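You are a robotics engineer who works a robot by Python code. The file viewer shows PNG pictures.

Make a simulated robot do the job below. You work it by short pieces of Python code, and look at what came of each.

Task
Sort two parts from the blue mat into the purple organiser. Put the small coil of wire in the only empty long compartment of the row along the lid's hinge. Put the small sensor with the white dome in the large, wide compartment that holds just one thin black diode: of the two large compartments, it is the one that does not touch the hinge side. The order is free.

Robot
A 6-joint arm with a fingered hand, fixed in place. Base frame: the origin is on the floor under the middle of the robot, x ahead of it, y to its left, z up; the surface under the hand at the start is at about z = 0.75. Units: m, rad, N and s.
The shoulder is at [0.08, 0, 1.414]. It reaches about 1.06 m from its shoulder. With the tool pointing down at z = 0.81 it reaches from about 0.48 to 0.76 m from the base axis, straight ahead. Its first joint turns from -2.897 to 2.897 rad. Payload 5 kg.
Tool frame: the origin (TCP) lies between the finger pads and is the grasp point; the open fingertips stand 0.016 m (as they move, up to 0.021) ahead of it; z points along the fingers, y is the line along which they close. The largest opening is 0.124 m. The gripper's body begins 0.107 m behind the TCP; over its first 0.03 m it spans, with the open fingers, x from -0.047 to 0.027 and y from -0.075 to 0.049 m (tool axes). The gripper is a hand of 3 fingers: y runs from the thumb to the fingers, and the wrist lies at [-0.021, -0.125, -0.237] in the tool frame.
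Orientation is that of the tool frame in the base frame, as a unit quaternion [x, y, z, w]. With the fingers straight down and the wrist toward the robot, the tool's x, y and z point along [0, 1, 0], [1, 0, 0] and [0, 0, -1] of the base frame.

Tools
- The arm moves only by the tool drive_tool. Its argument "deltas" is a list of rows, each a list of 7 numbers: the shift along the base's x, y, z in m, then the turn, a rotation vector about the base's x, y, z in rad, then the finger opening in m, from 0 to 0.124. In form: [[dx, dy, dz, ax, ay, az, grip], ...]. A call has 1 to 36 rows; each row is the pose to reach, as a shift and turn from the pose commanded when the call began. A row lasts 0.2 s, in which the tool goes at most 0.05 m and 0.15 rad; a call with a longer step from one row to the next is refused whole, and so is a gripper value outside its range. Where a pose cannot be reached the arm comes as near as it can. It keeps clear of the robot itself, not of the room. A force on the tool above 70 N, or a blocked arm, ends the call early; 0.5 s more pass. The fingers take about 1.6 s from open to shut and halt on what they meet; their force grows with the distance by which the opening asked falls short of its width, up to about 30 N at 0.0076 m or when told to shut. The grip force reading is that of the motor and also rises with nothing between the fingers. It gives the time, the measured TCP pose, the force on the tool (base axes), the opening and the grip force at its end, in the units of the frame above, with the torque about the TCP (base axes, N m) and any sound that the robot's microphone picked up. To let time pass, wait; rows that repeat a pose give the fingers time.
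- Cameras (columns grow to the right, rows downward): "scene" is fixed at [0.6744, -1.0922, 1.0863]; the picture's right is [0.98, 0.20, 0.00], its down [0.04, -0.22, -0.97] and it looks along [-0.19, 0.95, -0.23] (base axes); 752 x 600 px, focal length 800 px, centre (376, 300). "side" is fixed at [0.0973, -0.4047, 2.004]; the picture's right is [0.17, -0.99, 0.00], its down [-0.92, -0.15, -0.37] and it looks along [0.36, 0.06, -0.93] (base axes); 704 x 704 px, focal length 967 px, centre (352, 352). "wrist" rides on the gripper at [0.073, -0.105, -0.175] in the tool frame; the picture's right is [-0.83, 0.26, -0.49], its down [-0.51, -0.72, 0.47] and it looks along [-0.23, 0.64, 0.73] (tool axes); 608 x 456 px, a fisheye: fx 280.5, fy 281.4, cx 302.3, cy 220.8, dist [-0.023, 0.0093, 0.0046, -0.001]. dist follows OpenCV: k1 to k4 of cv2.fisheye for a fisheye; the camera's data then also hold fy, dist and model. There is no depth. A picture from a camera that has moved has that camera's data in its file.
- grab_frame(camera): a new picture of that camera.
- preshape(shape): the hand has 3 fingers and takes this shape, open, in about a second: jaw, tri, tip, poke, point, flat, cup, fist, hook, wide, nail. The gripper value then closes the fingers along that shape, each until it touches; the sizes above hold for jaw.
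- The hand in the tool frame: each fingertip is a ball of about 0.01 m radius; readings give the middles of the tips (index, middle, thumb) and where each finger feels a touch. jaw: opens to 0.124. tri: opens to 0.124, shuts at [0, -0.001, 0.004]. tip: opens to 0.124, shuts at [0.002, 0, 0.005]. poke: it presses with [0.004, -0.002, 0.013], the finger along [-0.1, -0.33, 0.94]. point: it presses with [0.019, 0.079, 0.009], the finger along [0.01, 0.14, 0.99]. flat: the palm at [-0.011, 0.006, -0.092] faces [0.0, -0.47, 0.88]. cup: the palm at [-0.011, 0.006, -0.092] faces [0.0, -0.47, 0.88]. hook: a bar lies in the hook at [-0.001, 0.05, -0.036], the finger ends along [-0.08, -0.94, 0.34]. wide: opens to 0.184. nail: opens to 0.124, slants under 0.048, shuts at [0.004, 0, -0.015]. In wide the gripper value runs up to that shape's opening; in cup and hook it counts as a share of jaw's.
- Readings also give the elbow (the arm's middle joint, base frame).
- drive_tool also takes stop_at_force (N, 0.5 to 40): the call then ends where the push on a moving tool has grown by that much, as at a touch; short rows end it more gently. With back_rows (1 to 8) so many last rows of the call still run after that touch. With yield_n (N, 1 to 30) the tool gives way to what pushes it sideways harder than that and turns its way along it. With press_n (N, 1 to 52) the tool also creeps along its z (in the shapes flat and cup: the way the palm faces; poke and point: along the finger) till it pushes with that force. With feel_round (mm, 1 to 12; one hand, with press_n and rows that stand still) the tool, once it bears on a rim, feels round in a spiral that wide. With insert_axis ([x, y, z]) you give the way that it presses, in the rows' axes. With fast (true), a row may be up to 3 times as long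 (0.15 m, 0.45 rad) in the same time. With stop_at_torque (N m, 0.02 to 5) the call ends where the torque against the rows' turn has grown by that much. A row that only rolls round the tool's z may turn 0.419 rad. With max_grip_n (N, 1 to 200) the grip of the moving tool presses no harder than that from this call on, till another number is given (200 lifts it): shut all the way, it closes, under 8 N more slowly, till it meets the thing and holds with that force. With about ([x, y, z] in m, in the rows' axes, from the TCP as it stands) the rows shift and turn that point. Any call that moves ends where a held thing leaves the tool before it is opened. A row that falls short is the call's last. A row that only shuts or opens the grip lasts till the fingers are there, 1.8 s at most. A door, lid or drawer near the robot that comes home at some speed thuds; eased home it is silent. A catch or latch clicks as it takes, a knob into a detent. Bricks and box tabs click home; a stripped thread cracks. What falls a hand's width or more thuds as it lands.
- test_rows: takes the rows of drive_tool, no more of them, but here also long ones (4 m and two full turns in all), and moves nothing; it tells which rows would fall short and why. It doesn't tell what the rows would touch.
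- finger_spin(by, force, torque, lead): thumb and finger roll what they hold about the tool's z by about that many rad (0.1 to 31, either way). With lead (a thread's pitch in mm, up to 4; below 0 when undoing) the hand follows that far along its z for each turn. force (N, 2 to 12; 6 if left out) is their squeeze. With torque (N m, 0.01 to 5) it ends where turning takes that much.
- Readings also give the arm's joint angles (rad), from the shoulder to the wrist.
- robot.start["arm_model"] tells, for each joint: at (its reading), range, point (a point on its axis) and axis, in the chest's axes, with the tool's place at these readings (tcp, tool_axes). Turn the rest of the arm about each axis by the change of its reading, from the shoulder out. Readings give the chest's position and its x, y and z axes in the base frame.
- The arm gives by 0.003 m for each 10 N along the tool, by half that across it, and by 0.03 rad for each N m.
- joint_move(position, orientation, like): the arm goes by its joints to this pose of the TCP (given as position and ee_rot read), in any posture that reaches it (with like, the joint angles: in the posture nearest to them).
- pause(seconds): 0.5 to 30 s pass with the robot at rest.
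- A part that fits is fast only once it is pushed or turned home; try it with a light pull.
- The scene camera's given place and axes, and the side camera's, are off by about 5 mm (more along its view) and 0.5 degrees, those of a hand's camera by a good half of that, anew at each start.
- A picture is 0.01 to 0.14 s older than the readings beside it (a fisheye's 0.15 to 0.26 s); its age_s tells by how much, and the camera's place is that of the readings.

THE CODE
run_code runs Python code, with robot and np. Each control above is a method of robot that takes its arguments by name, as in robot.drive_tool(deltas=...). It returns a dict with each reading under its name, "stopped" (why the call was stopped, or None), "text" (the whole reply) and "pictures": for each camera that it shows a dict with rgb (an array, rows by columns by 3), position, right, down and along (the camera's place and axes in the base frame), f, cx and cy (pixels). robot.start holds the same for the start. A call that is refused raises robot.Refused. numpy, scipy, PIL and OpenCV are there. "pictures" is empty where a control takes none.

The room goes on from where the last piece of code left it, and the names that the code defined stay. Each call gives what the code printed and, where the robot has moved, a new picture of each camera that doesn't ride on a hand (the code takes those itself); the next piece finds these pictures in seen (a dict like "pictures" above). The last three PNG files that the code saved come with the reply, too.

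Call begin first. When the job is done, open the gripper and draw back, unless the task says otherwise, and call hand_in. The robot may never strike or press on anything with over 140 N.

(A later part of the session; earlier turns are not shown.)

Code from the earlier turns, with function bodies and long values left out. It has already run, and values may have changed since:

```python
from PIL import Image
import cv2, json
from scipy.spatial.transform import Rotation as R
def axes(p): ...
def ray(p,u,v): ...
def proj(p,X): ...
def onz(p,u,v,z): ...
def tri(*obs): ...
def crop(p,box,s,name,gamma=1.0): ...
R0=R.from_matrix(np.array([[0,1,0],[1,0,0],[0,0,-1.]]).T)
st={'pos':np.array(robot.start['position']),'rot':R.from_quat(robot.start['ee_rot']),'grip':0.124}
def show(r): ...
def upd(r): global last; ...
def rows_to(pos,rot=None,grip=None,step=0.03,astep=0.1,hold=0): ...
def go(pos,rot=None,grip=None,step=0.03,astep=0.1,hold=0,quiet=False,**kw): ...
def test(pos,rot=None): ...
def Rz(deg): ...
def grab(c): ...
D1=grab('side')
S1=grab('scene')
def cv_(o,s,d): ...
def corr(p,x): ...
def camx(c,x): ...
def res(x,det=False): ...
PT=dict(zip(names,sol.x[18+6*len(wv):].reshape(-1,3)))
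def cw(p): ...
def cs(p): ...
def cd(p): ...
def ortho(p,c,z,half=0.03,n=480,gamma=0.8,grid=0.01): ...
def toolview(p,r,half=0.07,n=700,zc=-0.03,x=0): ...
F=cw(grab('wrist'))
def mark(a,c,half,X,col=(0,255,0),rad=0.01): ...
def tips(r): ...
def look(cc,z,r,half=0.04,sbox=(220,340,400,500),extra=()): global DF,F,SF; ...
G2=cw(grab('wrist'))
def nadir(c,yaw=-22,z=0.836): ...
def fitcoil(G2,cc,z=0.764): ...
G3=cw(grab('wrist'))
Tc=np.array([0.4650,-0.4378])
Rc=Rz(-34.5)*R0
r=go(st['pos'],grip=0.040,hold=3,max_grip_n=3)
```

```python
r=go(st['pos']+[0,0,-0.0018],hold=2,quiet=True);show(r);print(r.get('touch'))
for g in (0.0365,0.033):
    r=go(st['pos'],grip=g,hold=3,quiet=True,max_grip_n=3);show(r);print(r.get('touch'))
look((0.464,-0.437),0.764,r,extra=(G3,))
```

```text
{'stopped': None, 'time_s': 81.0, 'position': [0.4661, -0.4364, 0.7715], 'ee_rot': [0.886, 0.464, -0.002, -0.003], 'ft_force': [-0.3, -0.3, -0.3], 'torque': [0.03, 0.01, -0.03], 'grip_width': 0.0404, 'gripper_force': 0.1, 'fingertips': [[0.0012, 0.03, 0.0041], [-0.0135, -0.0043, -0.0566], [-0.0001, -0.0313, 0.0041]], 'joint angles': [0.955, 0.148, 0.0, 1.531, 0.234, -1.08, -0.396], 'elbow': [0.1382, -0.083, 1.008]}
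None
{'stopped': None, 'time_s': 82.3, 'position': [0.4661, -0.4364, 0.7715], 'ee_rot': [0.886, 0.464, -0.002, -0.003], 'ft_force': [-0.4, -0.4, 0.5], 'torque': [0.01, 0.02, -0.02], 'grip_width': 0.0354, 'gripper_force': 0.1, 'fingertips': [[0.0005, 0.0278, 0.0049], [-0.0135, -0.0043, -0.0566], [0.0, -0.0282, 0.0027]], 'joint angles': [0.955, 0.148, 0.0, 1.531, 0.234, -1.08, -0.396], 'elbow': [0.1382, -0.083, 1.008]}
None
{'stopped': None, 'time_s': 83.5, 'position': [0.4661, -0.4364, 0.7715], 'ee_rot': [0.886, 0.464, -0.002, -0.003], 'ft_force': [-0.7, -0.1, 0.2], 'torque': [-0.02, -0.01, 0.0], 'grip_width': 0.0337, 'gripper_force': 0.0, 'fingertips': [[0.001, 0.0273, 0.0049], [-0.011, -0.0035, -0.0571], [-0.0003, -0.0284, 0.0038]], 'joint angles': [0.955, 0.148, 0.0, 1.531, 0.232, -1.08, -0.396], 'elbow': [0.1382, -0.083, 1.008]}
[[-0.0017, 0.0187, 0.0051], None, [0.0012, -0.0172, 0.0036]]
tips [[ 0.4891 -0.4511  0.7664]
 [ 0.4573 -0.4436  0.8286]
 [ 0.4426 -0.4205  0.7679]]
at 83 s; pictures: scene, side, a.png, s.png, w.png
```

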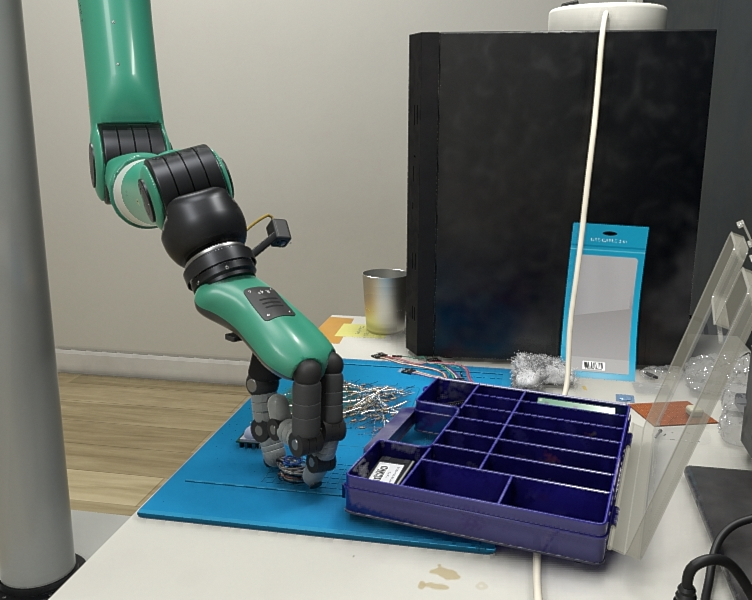

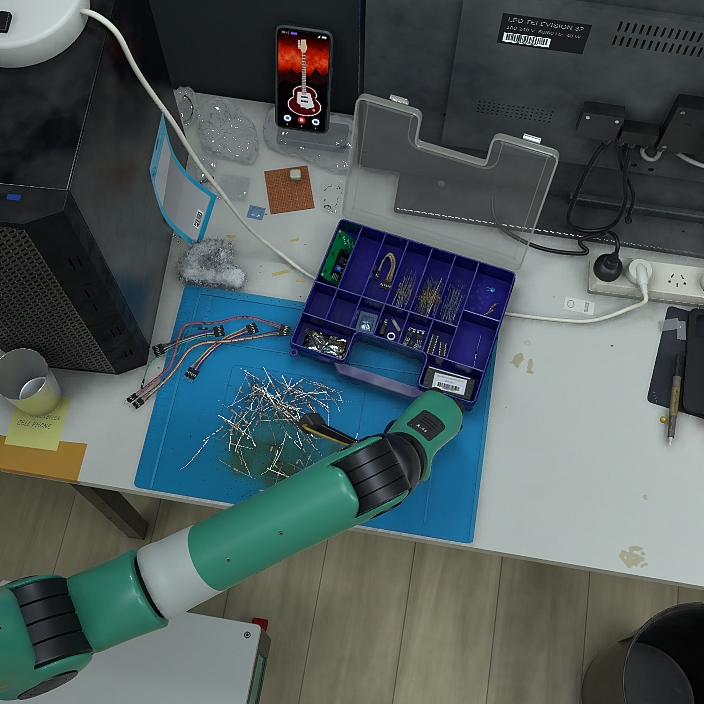

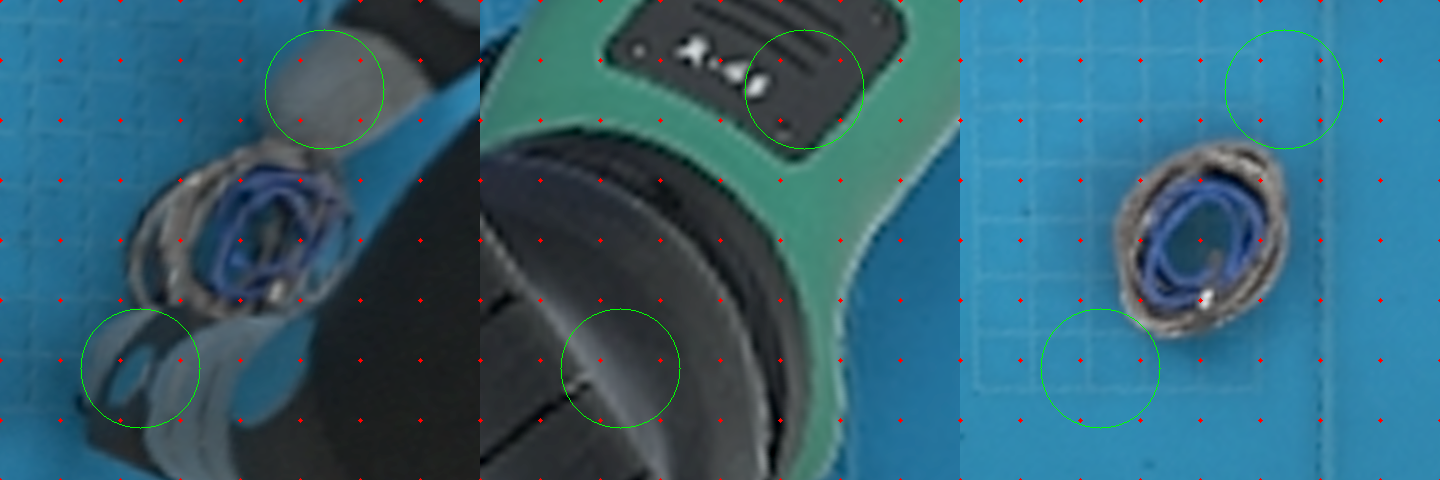

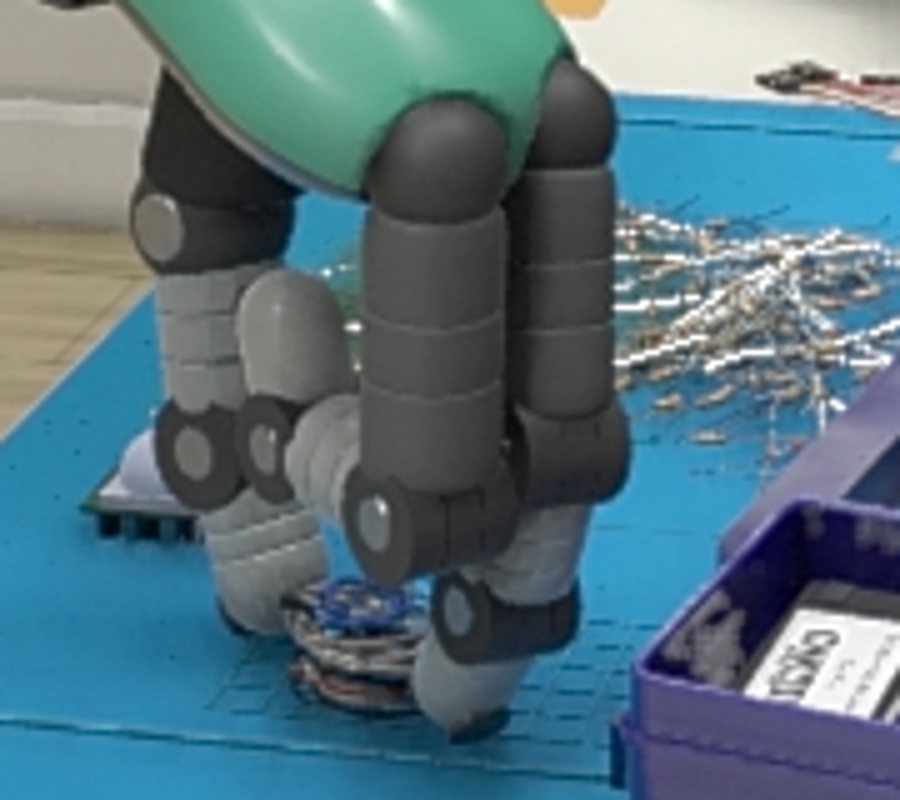

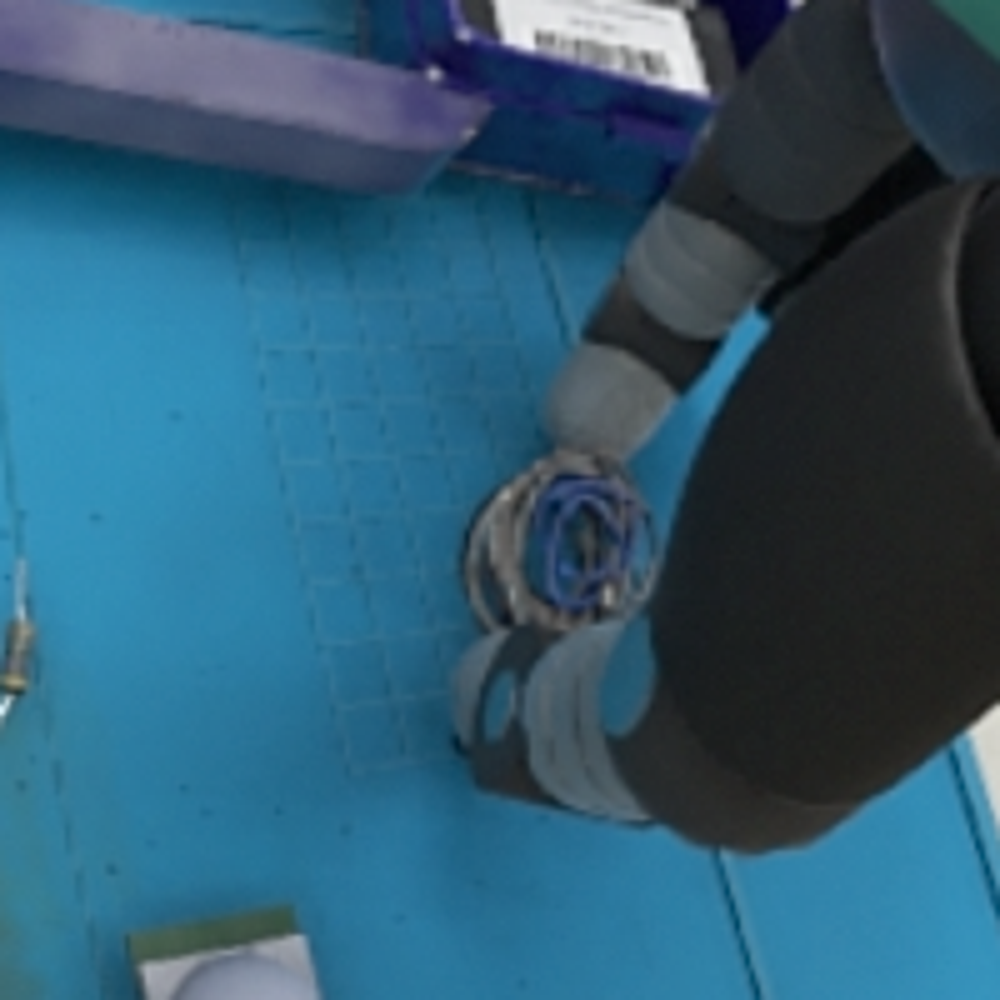

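```python
r=go(st['pos'],grip=0.0295,hold=3,quiet=True,max_grip_n=3);show(r);print(r.get('touch'))
look((0.464,-0.437),0.764,r,extra=(G3,))
```

```text
{'stopped': None, 'time_s': 84.5, 'position': [0.4661, -0.4363, 0.7715], 'ee_rot': [0.886, 0.464, -0.002, -0.003], 'ft_force': [-0.1, 0.7, -0.7], 'torque': [-0.01, 0.01, -0.02], 'grip_width': 0.0344, 'gripper_force': 2.9, 'fingertips': [[0.0025, 0.0258, 0.0052], [-0.0121, -0.0043, -0.0629], [-0.0001, -0.0265, 0.0023]], 'joint angles': [0.955, 0.148, 0.0, 1.531, 0.232, -1.08, -0.396], 'elbow': [0.1382, -0.083, 1.008]}
[[-0.0019, 0.0196, 0.0046], None, [0.0002, -0.0188, 0.0025]]
tips [[ 0.4887 -0.4489  0.7661]
 [ 0.4561 -0.444   0.8344]
 [ 0.4442 -0.4213  0.7694]]
at 84 s; pictures: scene, side, a.png, s.png, w.png
```

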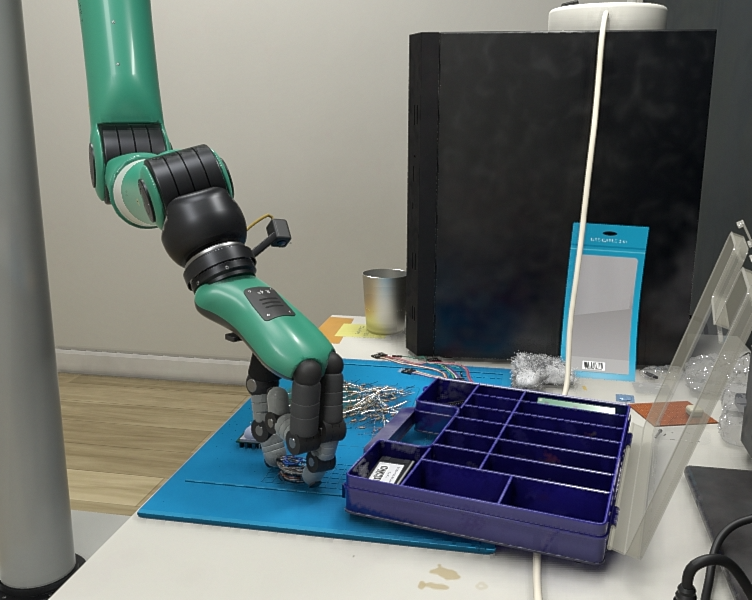

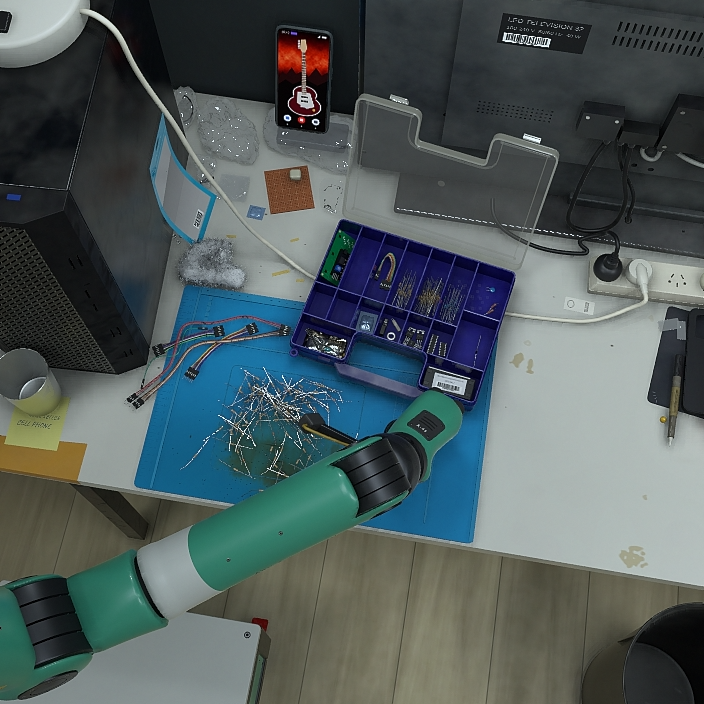

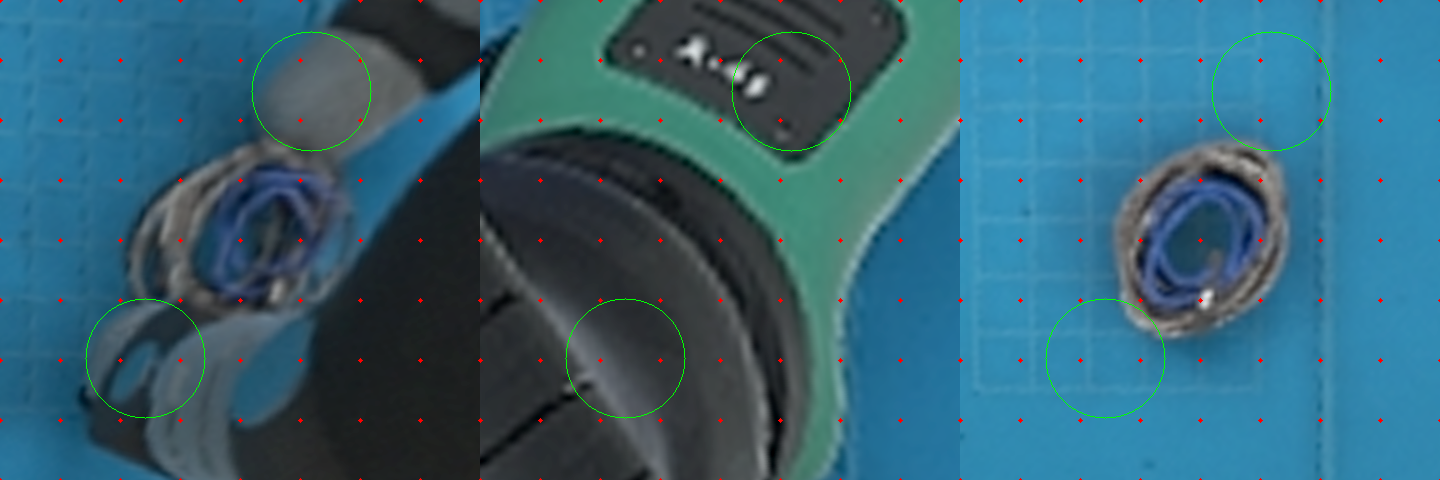

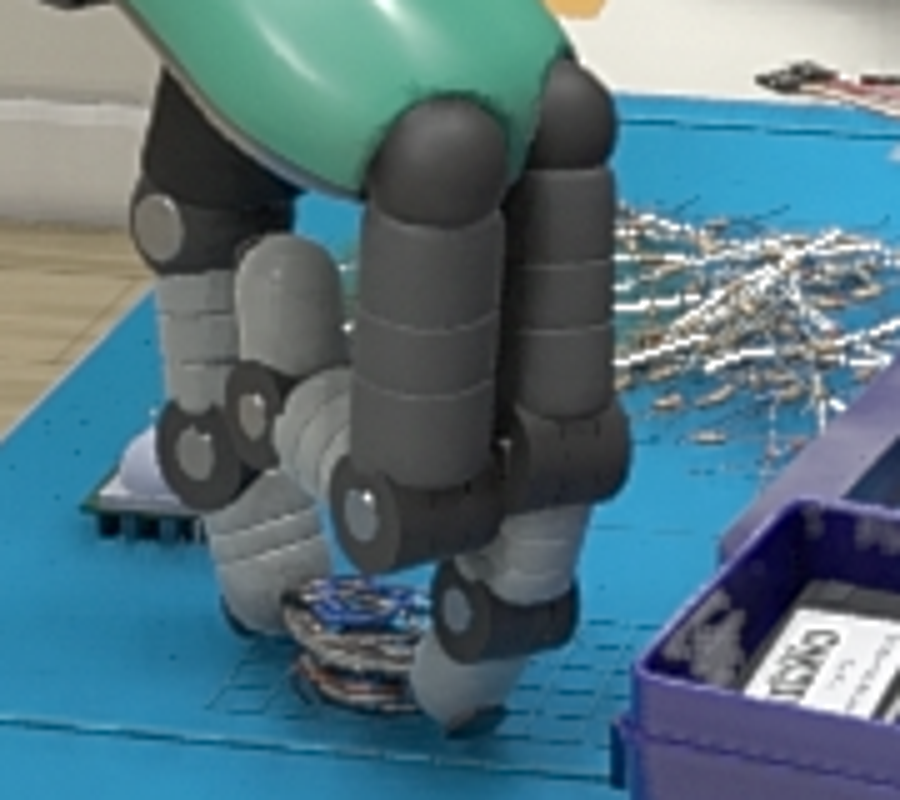

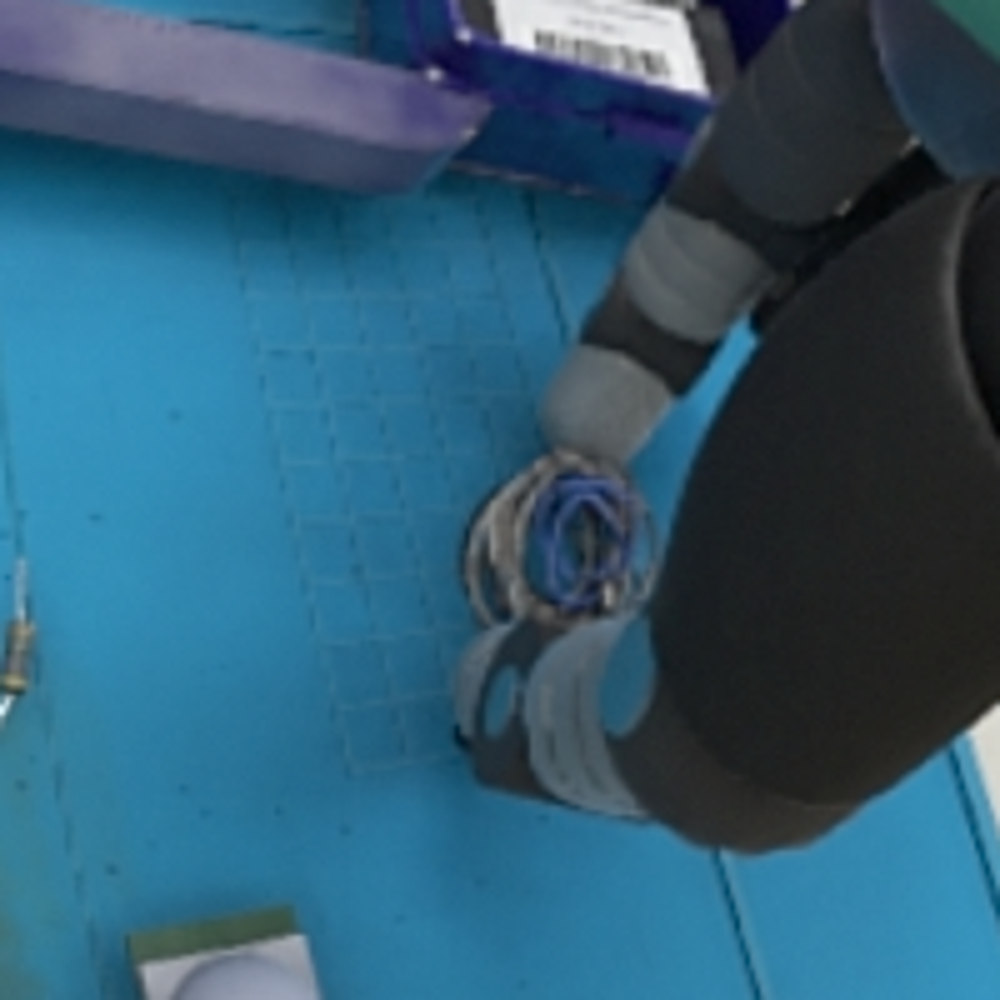

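```python
Fa=F
r=go(st['pos']+[0,0,0.011],step=0.004,hold=3,quiet=True);show(r);print(r.get('touch'))
Fb=cw(grab('wrist'))
r=robot.pause(seconds=6);upd(r);show(r);print(r.get('touch'))
Fc=cw(grab('wrist'));SF=cs(grab('scene'))
Image.fromarray(np.hstack([cv2.resize(q['rgb'][240:320,265:345],(480,480),interpolation=cv2.INTER_CUBIC) for q in (Fa,Fb,Fc)])).save('a.png')
crop(SF,(240,400,360,500),7,'s.png',0.8)
```

```text
{'stopped': None, 'time_s': 85.7, 'position': [0.4655, -0.4373, 0.7826], 'ee_rot': [0.886, 0.464, -0.002, -0.003], 'ft_force': [0.8, -0.1, -1.0], 'torque': [0.0, -0.02, 0.0], 'grip_width': 0.0344, 'gripper_force': 3.0, 'fingertips': [[0.0025, 0.0258, 0.0052], [-0.0121, -0.0043, -0.0629], [-0.0001, -0.0265, 0.0023]], 'joint angles': [0.955, 0.148, 0.0, 1.56, 0.229, -1.11, -0.387], 'elbow': [0.1382, -0.083, 1.008]}
[[-0.0021, 0.0186, 0.0054], None, [0.0019, -0.0183, 0.0038]]
{'stopped': None, 'time_s': 91.7, 'position': [0.4655, -0.4373, 0.7825], 'ee_rot': [0.886, 0.464, -0.002, -0.003], 'ft_force': [0.4, 0.0, -0.4], 'torque': [0.05, 0.04, -0.01], 'grip_width': 0.0321, 'gripper_force': 3.2, 'fingertips': [[0.0012, 0.027, 0.0058], [-0.0122, -0.0039, -0.0641], [-0.0001, -0.0265, 0.0023]], 'joint angles': [0.955, 0.148, 0.0, 1.56, 0.23, -1.11, -0.387], 'elbow': [0.1382, -0.083, 1.008]}
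[[-0.0016, 0.0193, 0.0046], None, [0.0007, -0.0161, 0.0027]]
at 92 s; pictures: scene, side, a.png, s.png
```

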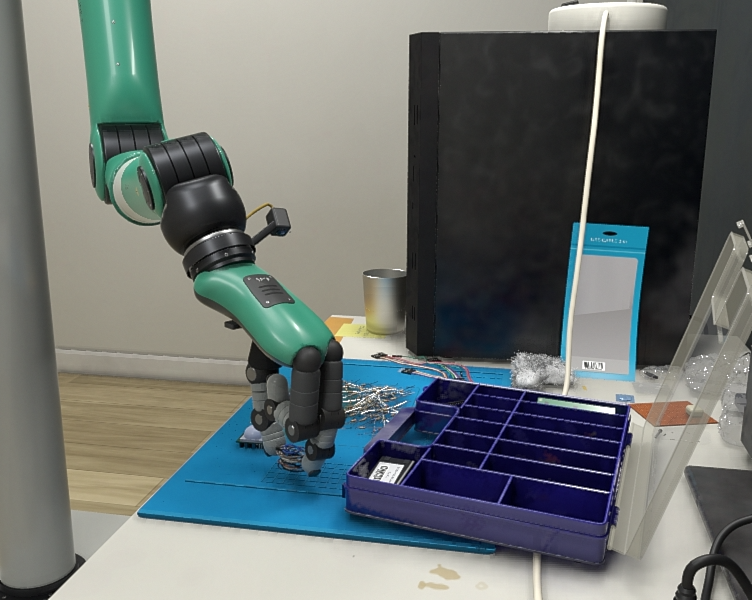

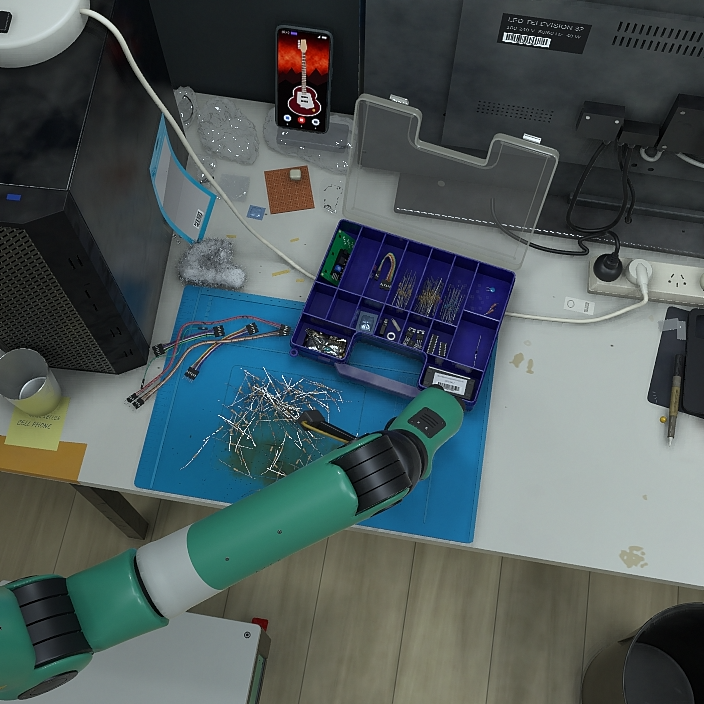

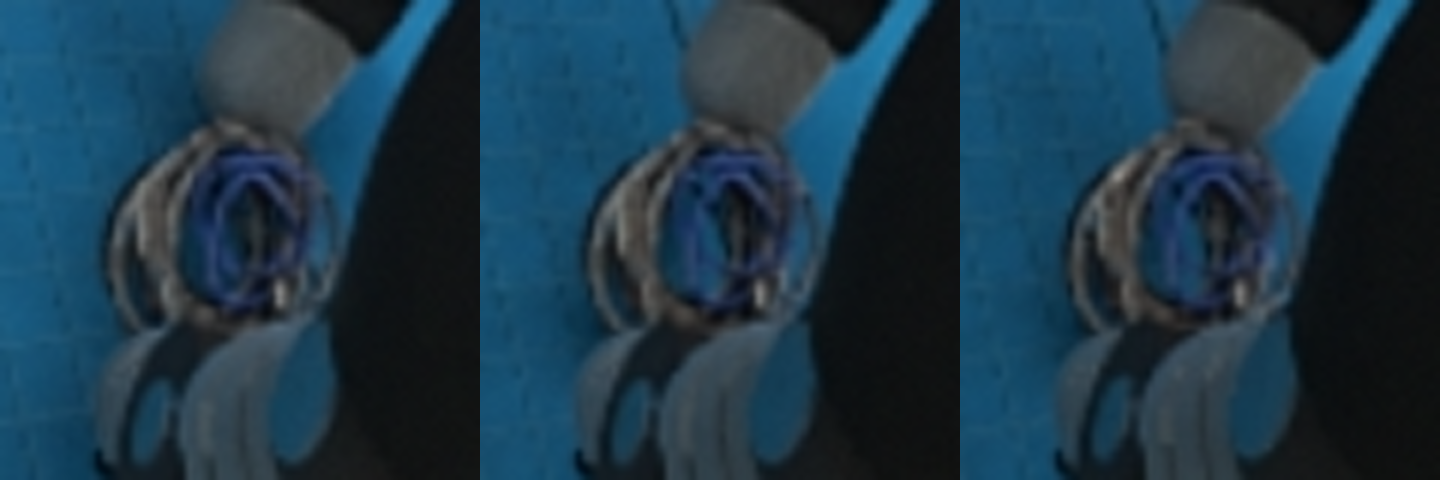

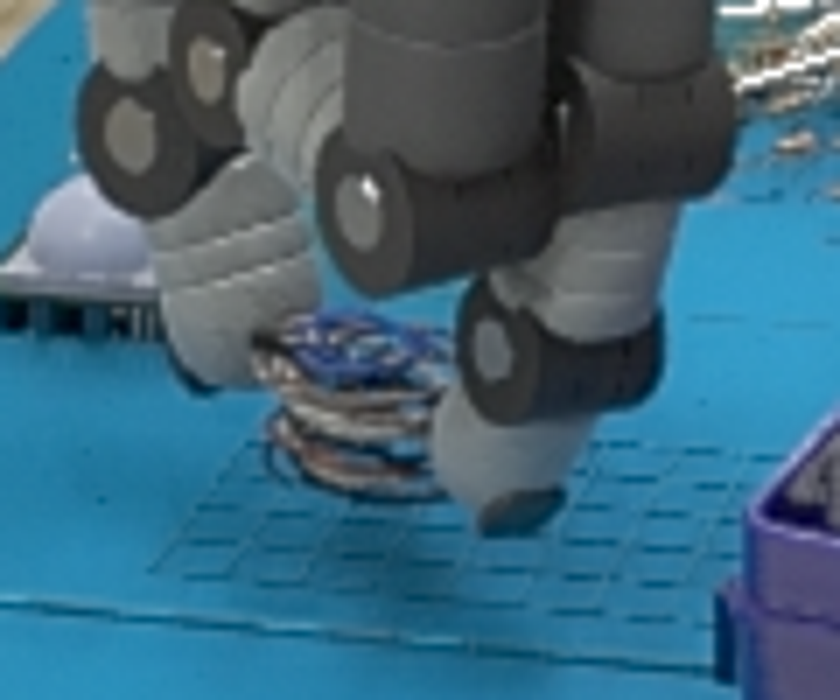

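```python
side_pts=np.array([(85,12),(112,28),(135,70),(165,112),(190,152),(212,185),(235,214),(262,240),(290,262),(310,277)],float)
dense=np.vstack([np.linspace(side_pts[i],side_pts[i+1],20) for i in range(len(side_pts)-1)])
for uv in [(598,70),(592,140),(584,210),(573,290),(568,350),(567,385)]:
    L=[tri((cs(S1),*uv),(cd(D1),*q)) for q in dense];b=min(L,key=lambda t:t[1][0]);print(b)
r=go(st['pos']+[0,0,0.055],step=0.012,quiet=True)
r=go((0.7124,-0.3204,0.835),Rz(-9.7)*R0,step=0.02,astep=0.06,hold=3,quiet=True);show(r);print(r.get('touch'))
def overlay(q,r,box,s,name,gamma=0.6,extra=[]):
    x0,y0,x1,y1=box
    a=cv2.resize(q['rgb'][y0:y1,x0:x1],None,fx=s,fy=s,interpolation=cv2.INTER_CUBIC);a=(255*(a/255.)**gamma).astype(np.uint8)
    f=lambda X:tuple(((proj(q,X)-[x0,y0])*s).round().astype(int).tolist())
    for n in PT:
        if n[0] in 'hcq' and n!='cap': cv2.circle(a,f(PT[n]),3,(255,255,0),-1)
    for X in tips(r)[[0,2]]: cv2.circle(a,f(X),3,(0,255,0),-1)
    for X in extra: cv2.circle(a,f(np.array(X)),2,(255,0,0),-1)
    Image.fromarray(a).save(name)
F=cw(grab('wrist'));SF=cs(grab('scene'))
overlay(F,r,(170,170,390,380),5,'w.png');overlay(SF,r,(470,270,690,460),5,'s.png')
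```

```text
(array([ 0.7392, -0.0531,  1.1264]), [0.0005, 0.0005])
(array([ 0.7352, -0.0786,  1.045 ]), [0.0004, 0.0004])
(array([ 0.7284, -0.1035,  0.9639]), [0.0004, 0.0004])
(array([ 0.719 , -0.1387,  0.8739]), [0.0004, 0.0004])
(array([ 0.716 , -0.1706,  0.8101]), [0.0003, 0.0003])
(array([ 0.7156, -0.1927,  0.775 ]), [0.0, 0.0])
{'stopped': None, 'time_s': 96.6, 'position': [0.7127, -0.3202, 0.8335], 'ee_rot': [0.765, 0.644, 0.003, 0.001], 'ft_force': [0.3, -0.7, -0.4], 'torque': [0.02, 0.01, -0.02], 'grip_width': 0.0321, 'gripper_force': 3.0, 'fingertips': [[0.0012, 0.027, 0.0058], [-0.0122, -0.0039, -0.0641], [-0.0001, -0.0265, 0.0023]], 'joint angles': [0.564, 0.48, 0.0, 1.216, 0.265, -1.098, -0.44], 'elbow': [0.2735, -0.1194, 1.0628]}
[[-0.0018, 0.0188, 0.0051], None, [0.0011, -0.0164, 0.0025]]
at 97 s; pictures: scene, side, w.png, s.png
```

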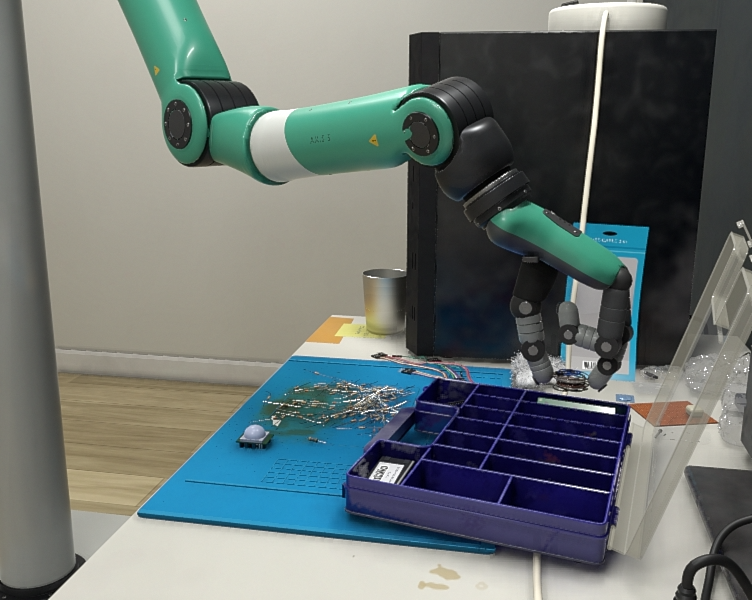

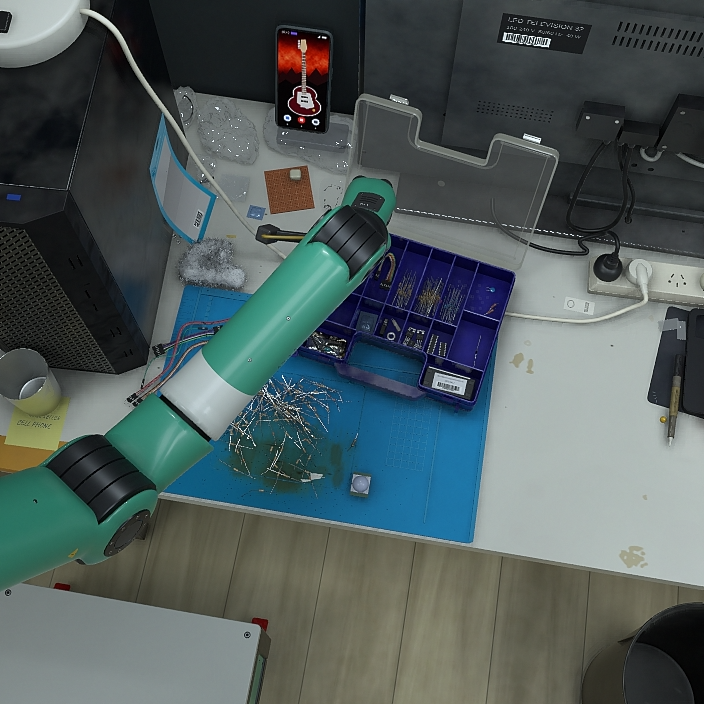

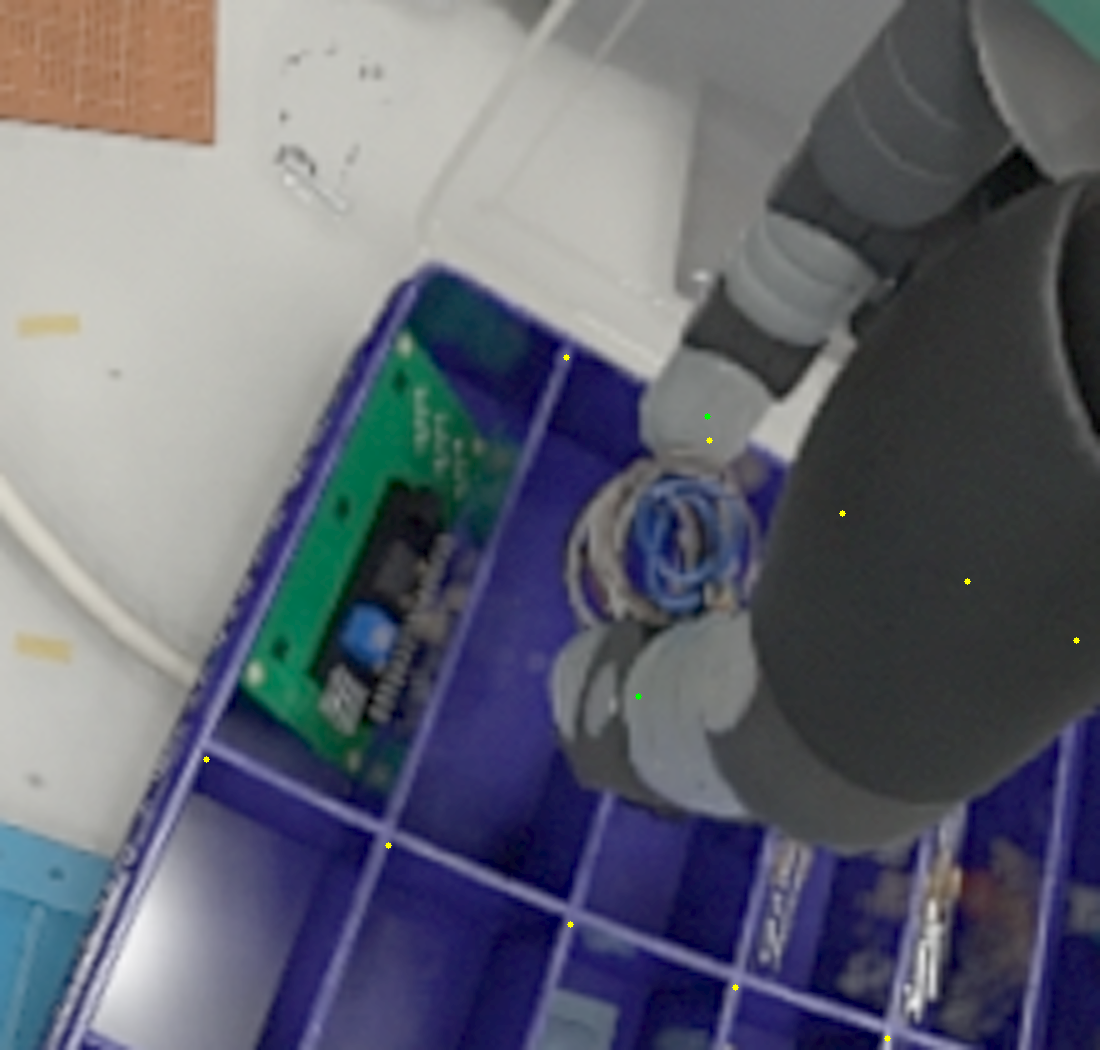

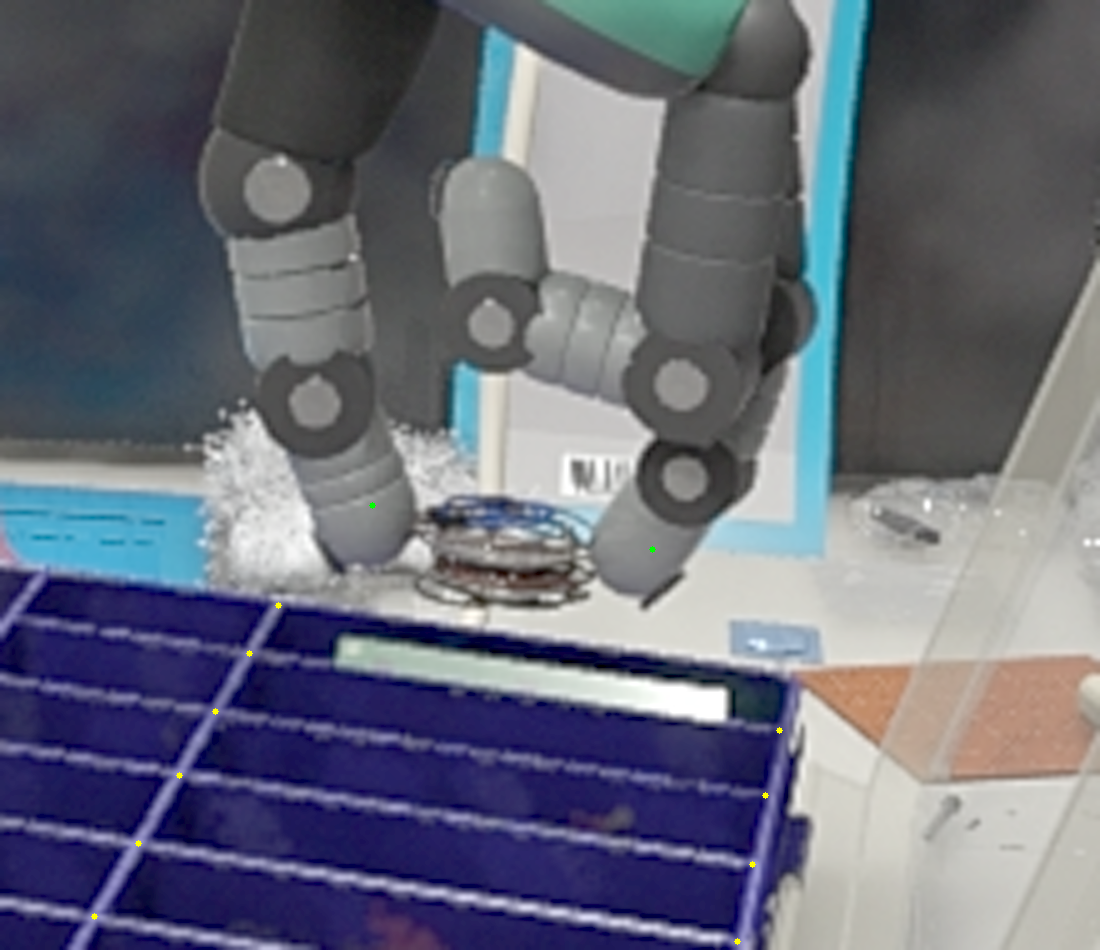

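```python
def offs(q,box,s,d):
    E=np.array([onz(q,box[0]+u/s,box[1]+v/s,PT[n][2])-PT[n] for n,(u,v) in d.items()]);print(E);return E.mean(0)
o=offs(F,(170,170),5,dict(h1=(571,346),c0=(205,745),c1=(389,831),c2=(573,911),c3=(739,975)))
print(o)
ux=np.array([np.sin(np.radians(9.7)),np.cos(np.radians(9.7)),0]);uy=np.array([np.cos(np.radians(9.7)),-np.sin(np.radians(9.7)),0])
CL=np.mean([PT[n] for n in('h1','h2','c1','c2')],0)
tg=CL+o+0.0005*ux+0.001*uy;print(tg)
r=go((tg[0],tg[1],0.811),Rz(-9.7)*R0,step=0.006,hold=3,quiet=True,stop_at_force=2);show(r);print(r.get('touch'))
F=cw(grab('wrist'));SF=cs(grab('scene'))
Rm=R.from_quat(r['ee_rot']).as_matrix()
el=[r['position']+Rm@np.array([-0.001+0.0135*np.cos(t),0.0178*np.sin(t),0.0175]) for t in np.linspace(0,6.28,40)]
overlay(F,r,(170,170,390,380),5,'w.png',extra=el);overlay(SF,r,(470,270,690,460),5,'s.png',extra=el)
```

```text
[[ 0.0029 -0.0008  0.    ]
 [ 0.0021  0.0007  0.    ]
 [ 0.0024  0.0003  0.    ]
 [ 0.0023 -0.0001  0.    ]
 [ 0.0023 -0.0005  0.    ]]
[ 0.0024 -0.0001  0.    ]
[ 0.7158 -0.3201  0.7894]
{'stopped': None, 'time_s': 98.4, 'position': [0.7149, -0.3198, 0.8108], 'ee_rot': [0.765, 0.644, -0.001, 0.001], 'ft_force': [-0.6, 0.2, -0.5], 'torque': [-0.03, 0.0, -0.02], 'grip_width': 0.0321, 'gripper_force': 2.9, 'fingertips': [[0.0012, 0.027, 0.0058], [-0.0122, -0.0039, -0.0641], [-0.0001, -0.0265, 0.0023]], 'joint angles': [0.559, 0.49, 0.0, 1.141, 0.264, -1.038, -0.454], 'elbow': [0.2743, -0.1251, 1.0641]}
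[[-0.0023, 0.0188, 0.0045], None, [0.001, -0.0174, 0.0031]]
at 98 s; pictures: scene, side, w.png, s.png
```

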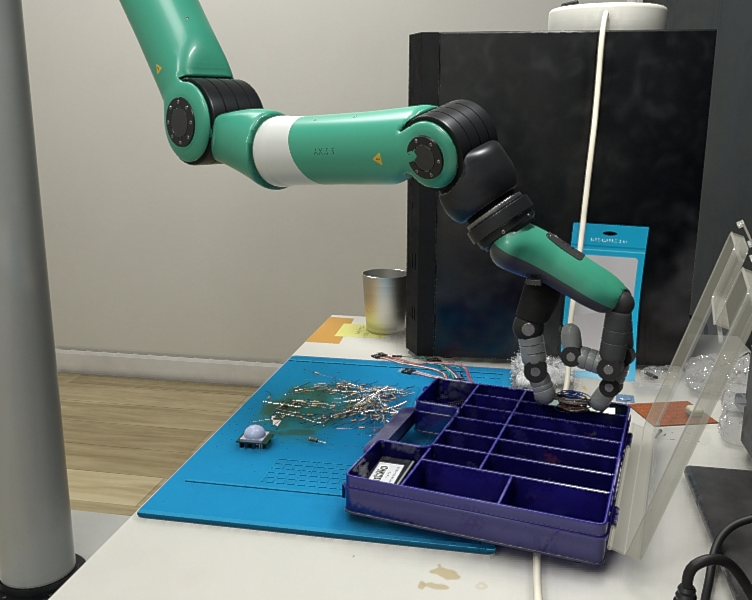

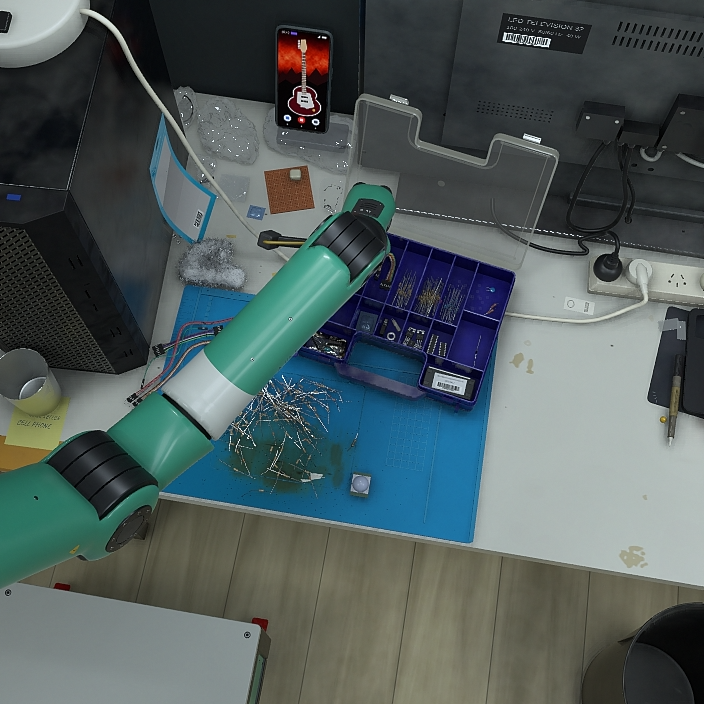

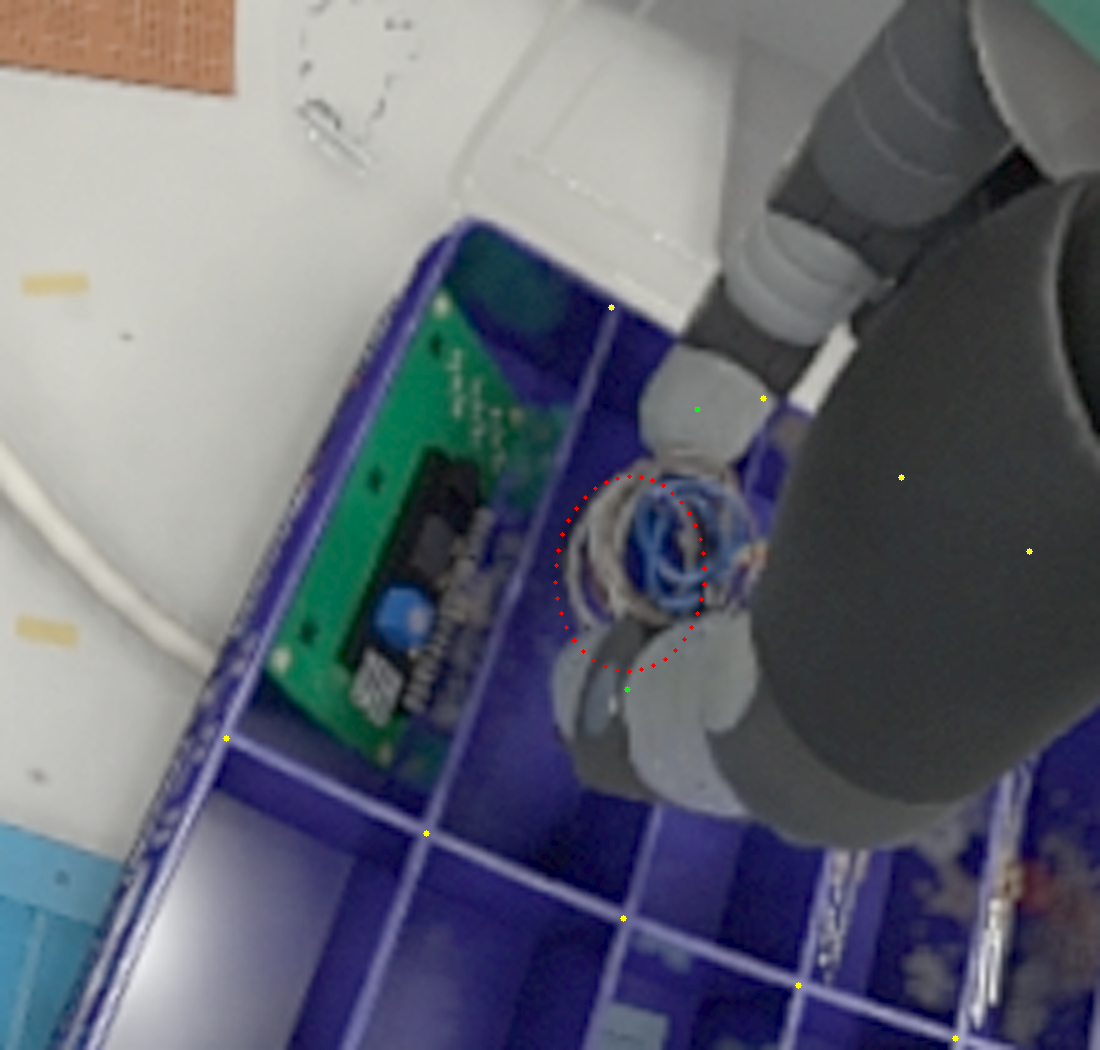

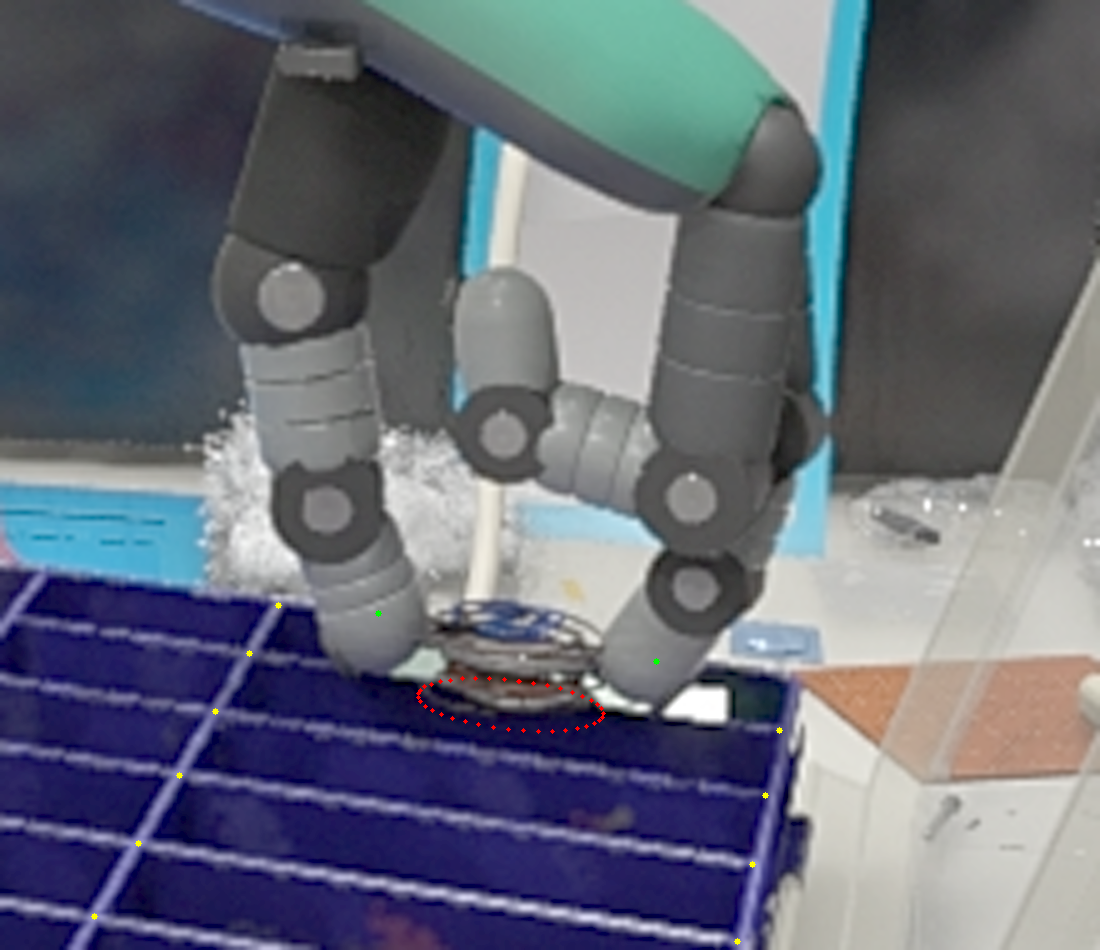

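```python
tg=CL+0.0008*ux+0.0003*uy;print(tg)
r=go((tg[0],tg[1],0.802),Rz(-9.7)*R0,step=0.003,hold=2,quiet=True,stop_at_force=1.5);show(r);print(r.get('touch'))
if not r['stopped']:
    r=go((tg[0],tg[1],0.786),Rz(-9.7)*R0,step=0.003,hold=3,quiet=True,stop_at_force=1.5);show(r);print(r.get('touch'))
F=cw(grab('wrist'));SF=cs(grab('scene'))
overlay(F,r,(170,170,390,380),5,'w.png');overlay(SF,r,(470,270,690,460),5,'s.png')
```

```text
[ 0.7128 -0.3196  0.7894]
{'stopped': None, 'time_s': 99.7, 'position': [0.7131, -0.3203, 0.8026], 'ee_rot': [0.765, 0.644, -0.001, 0.001], 'ft_force': [-1.4, 0.1, 0.3], 'torque': [0.03, 0.02, -0.03], 'grip_width': 0.0321, 'gripper_force': 2.7, 'fingertips': [[0.0012, 0.027, 0.0058], [-0.0122, -0.0039, -0.0641], [-0.0001, -0.0265, 0.0023]], 'joint angles': [0.56, 0.485, 0.0, 1.124, 0.269, -1.018, -0.463], 'elbow': [0.2748, -0.1202, 1.0676]}
[[-0.0018, 0.0193, 0.0052], None, [0.0005, -0.0177, 0.0031]]
{'stopped': None, 'time_s': 101.7, 'position': [0.7128, -0.3194, 0.7863], 'ee_rot': [0.762, 0.647, 0.001, -0.002], 'ft_force': [-0.4, 0.5, 0.5], 'torque': [0.04, -0.02, 0.02], 'grip_width': 0.0321, 'gripper_force': 3.2, 'fingertips': [[0.0012, 0.027, 0.0058], [-0.0122, -0.0039, -0.0641], [-0.0001, -0.0265, 0.0023]], 'joint angles': [0.564, 0.496, 0.0, 1.066, 0.29, -0.979, -0.49], 'elbow': [0.2778, -0.1234, 1.0691]}
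[[-0.0024, 0.0191, 0.0045], None, [0.0014, -0.017, 0.0033]]
at 102 s; pictures: scene, side, w.png, s.png
```

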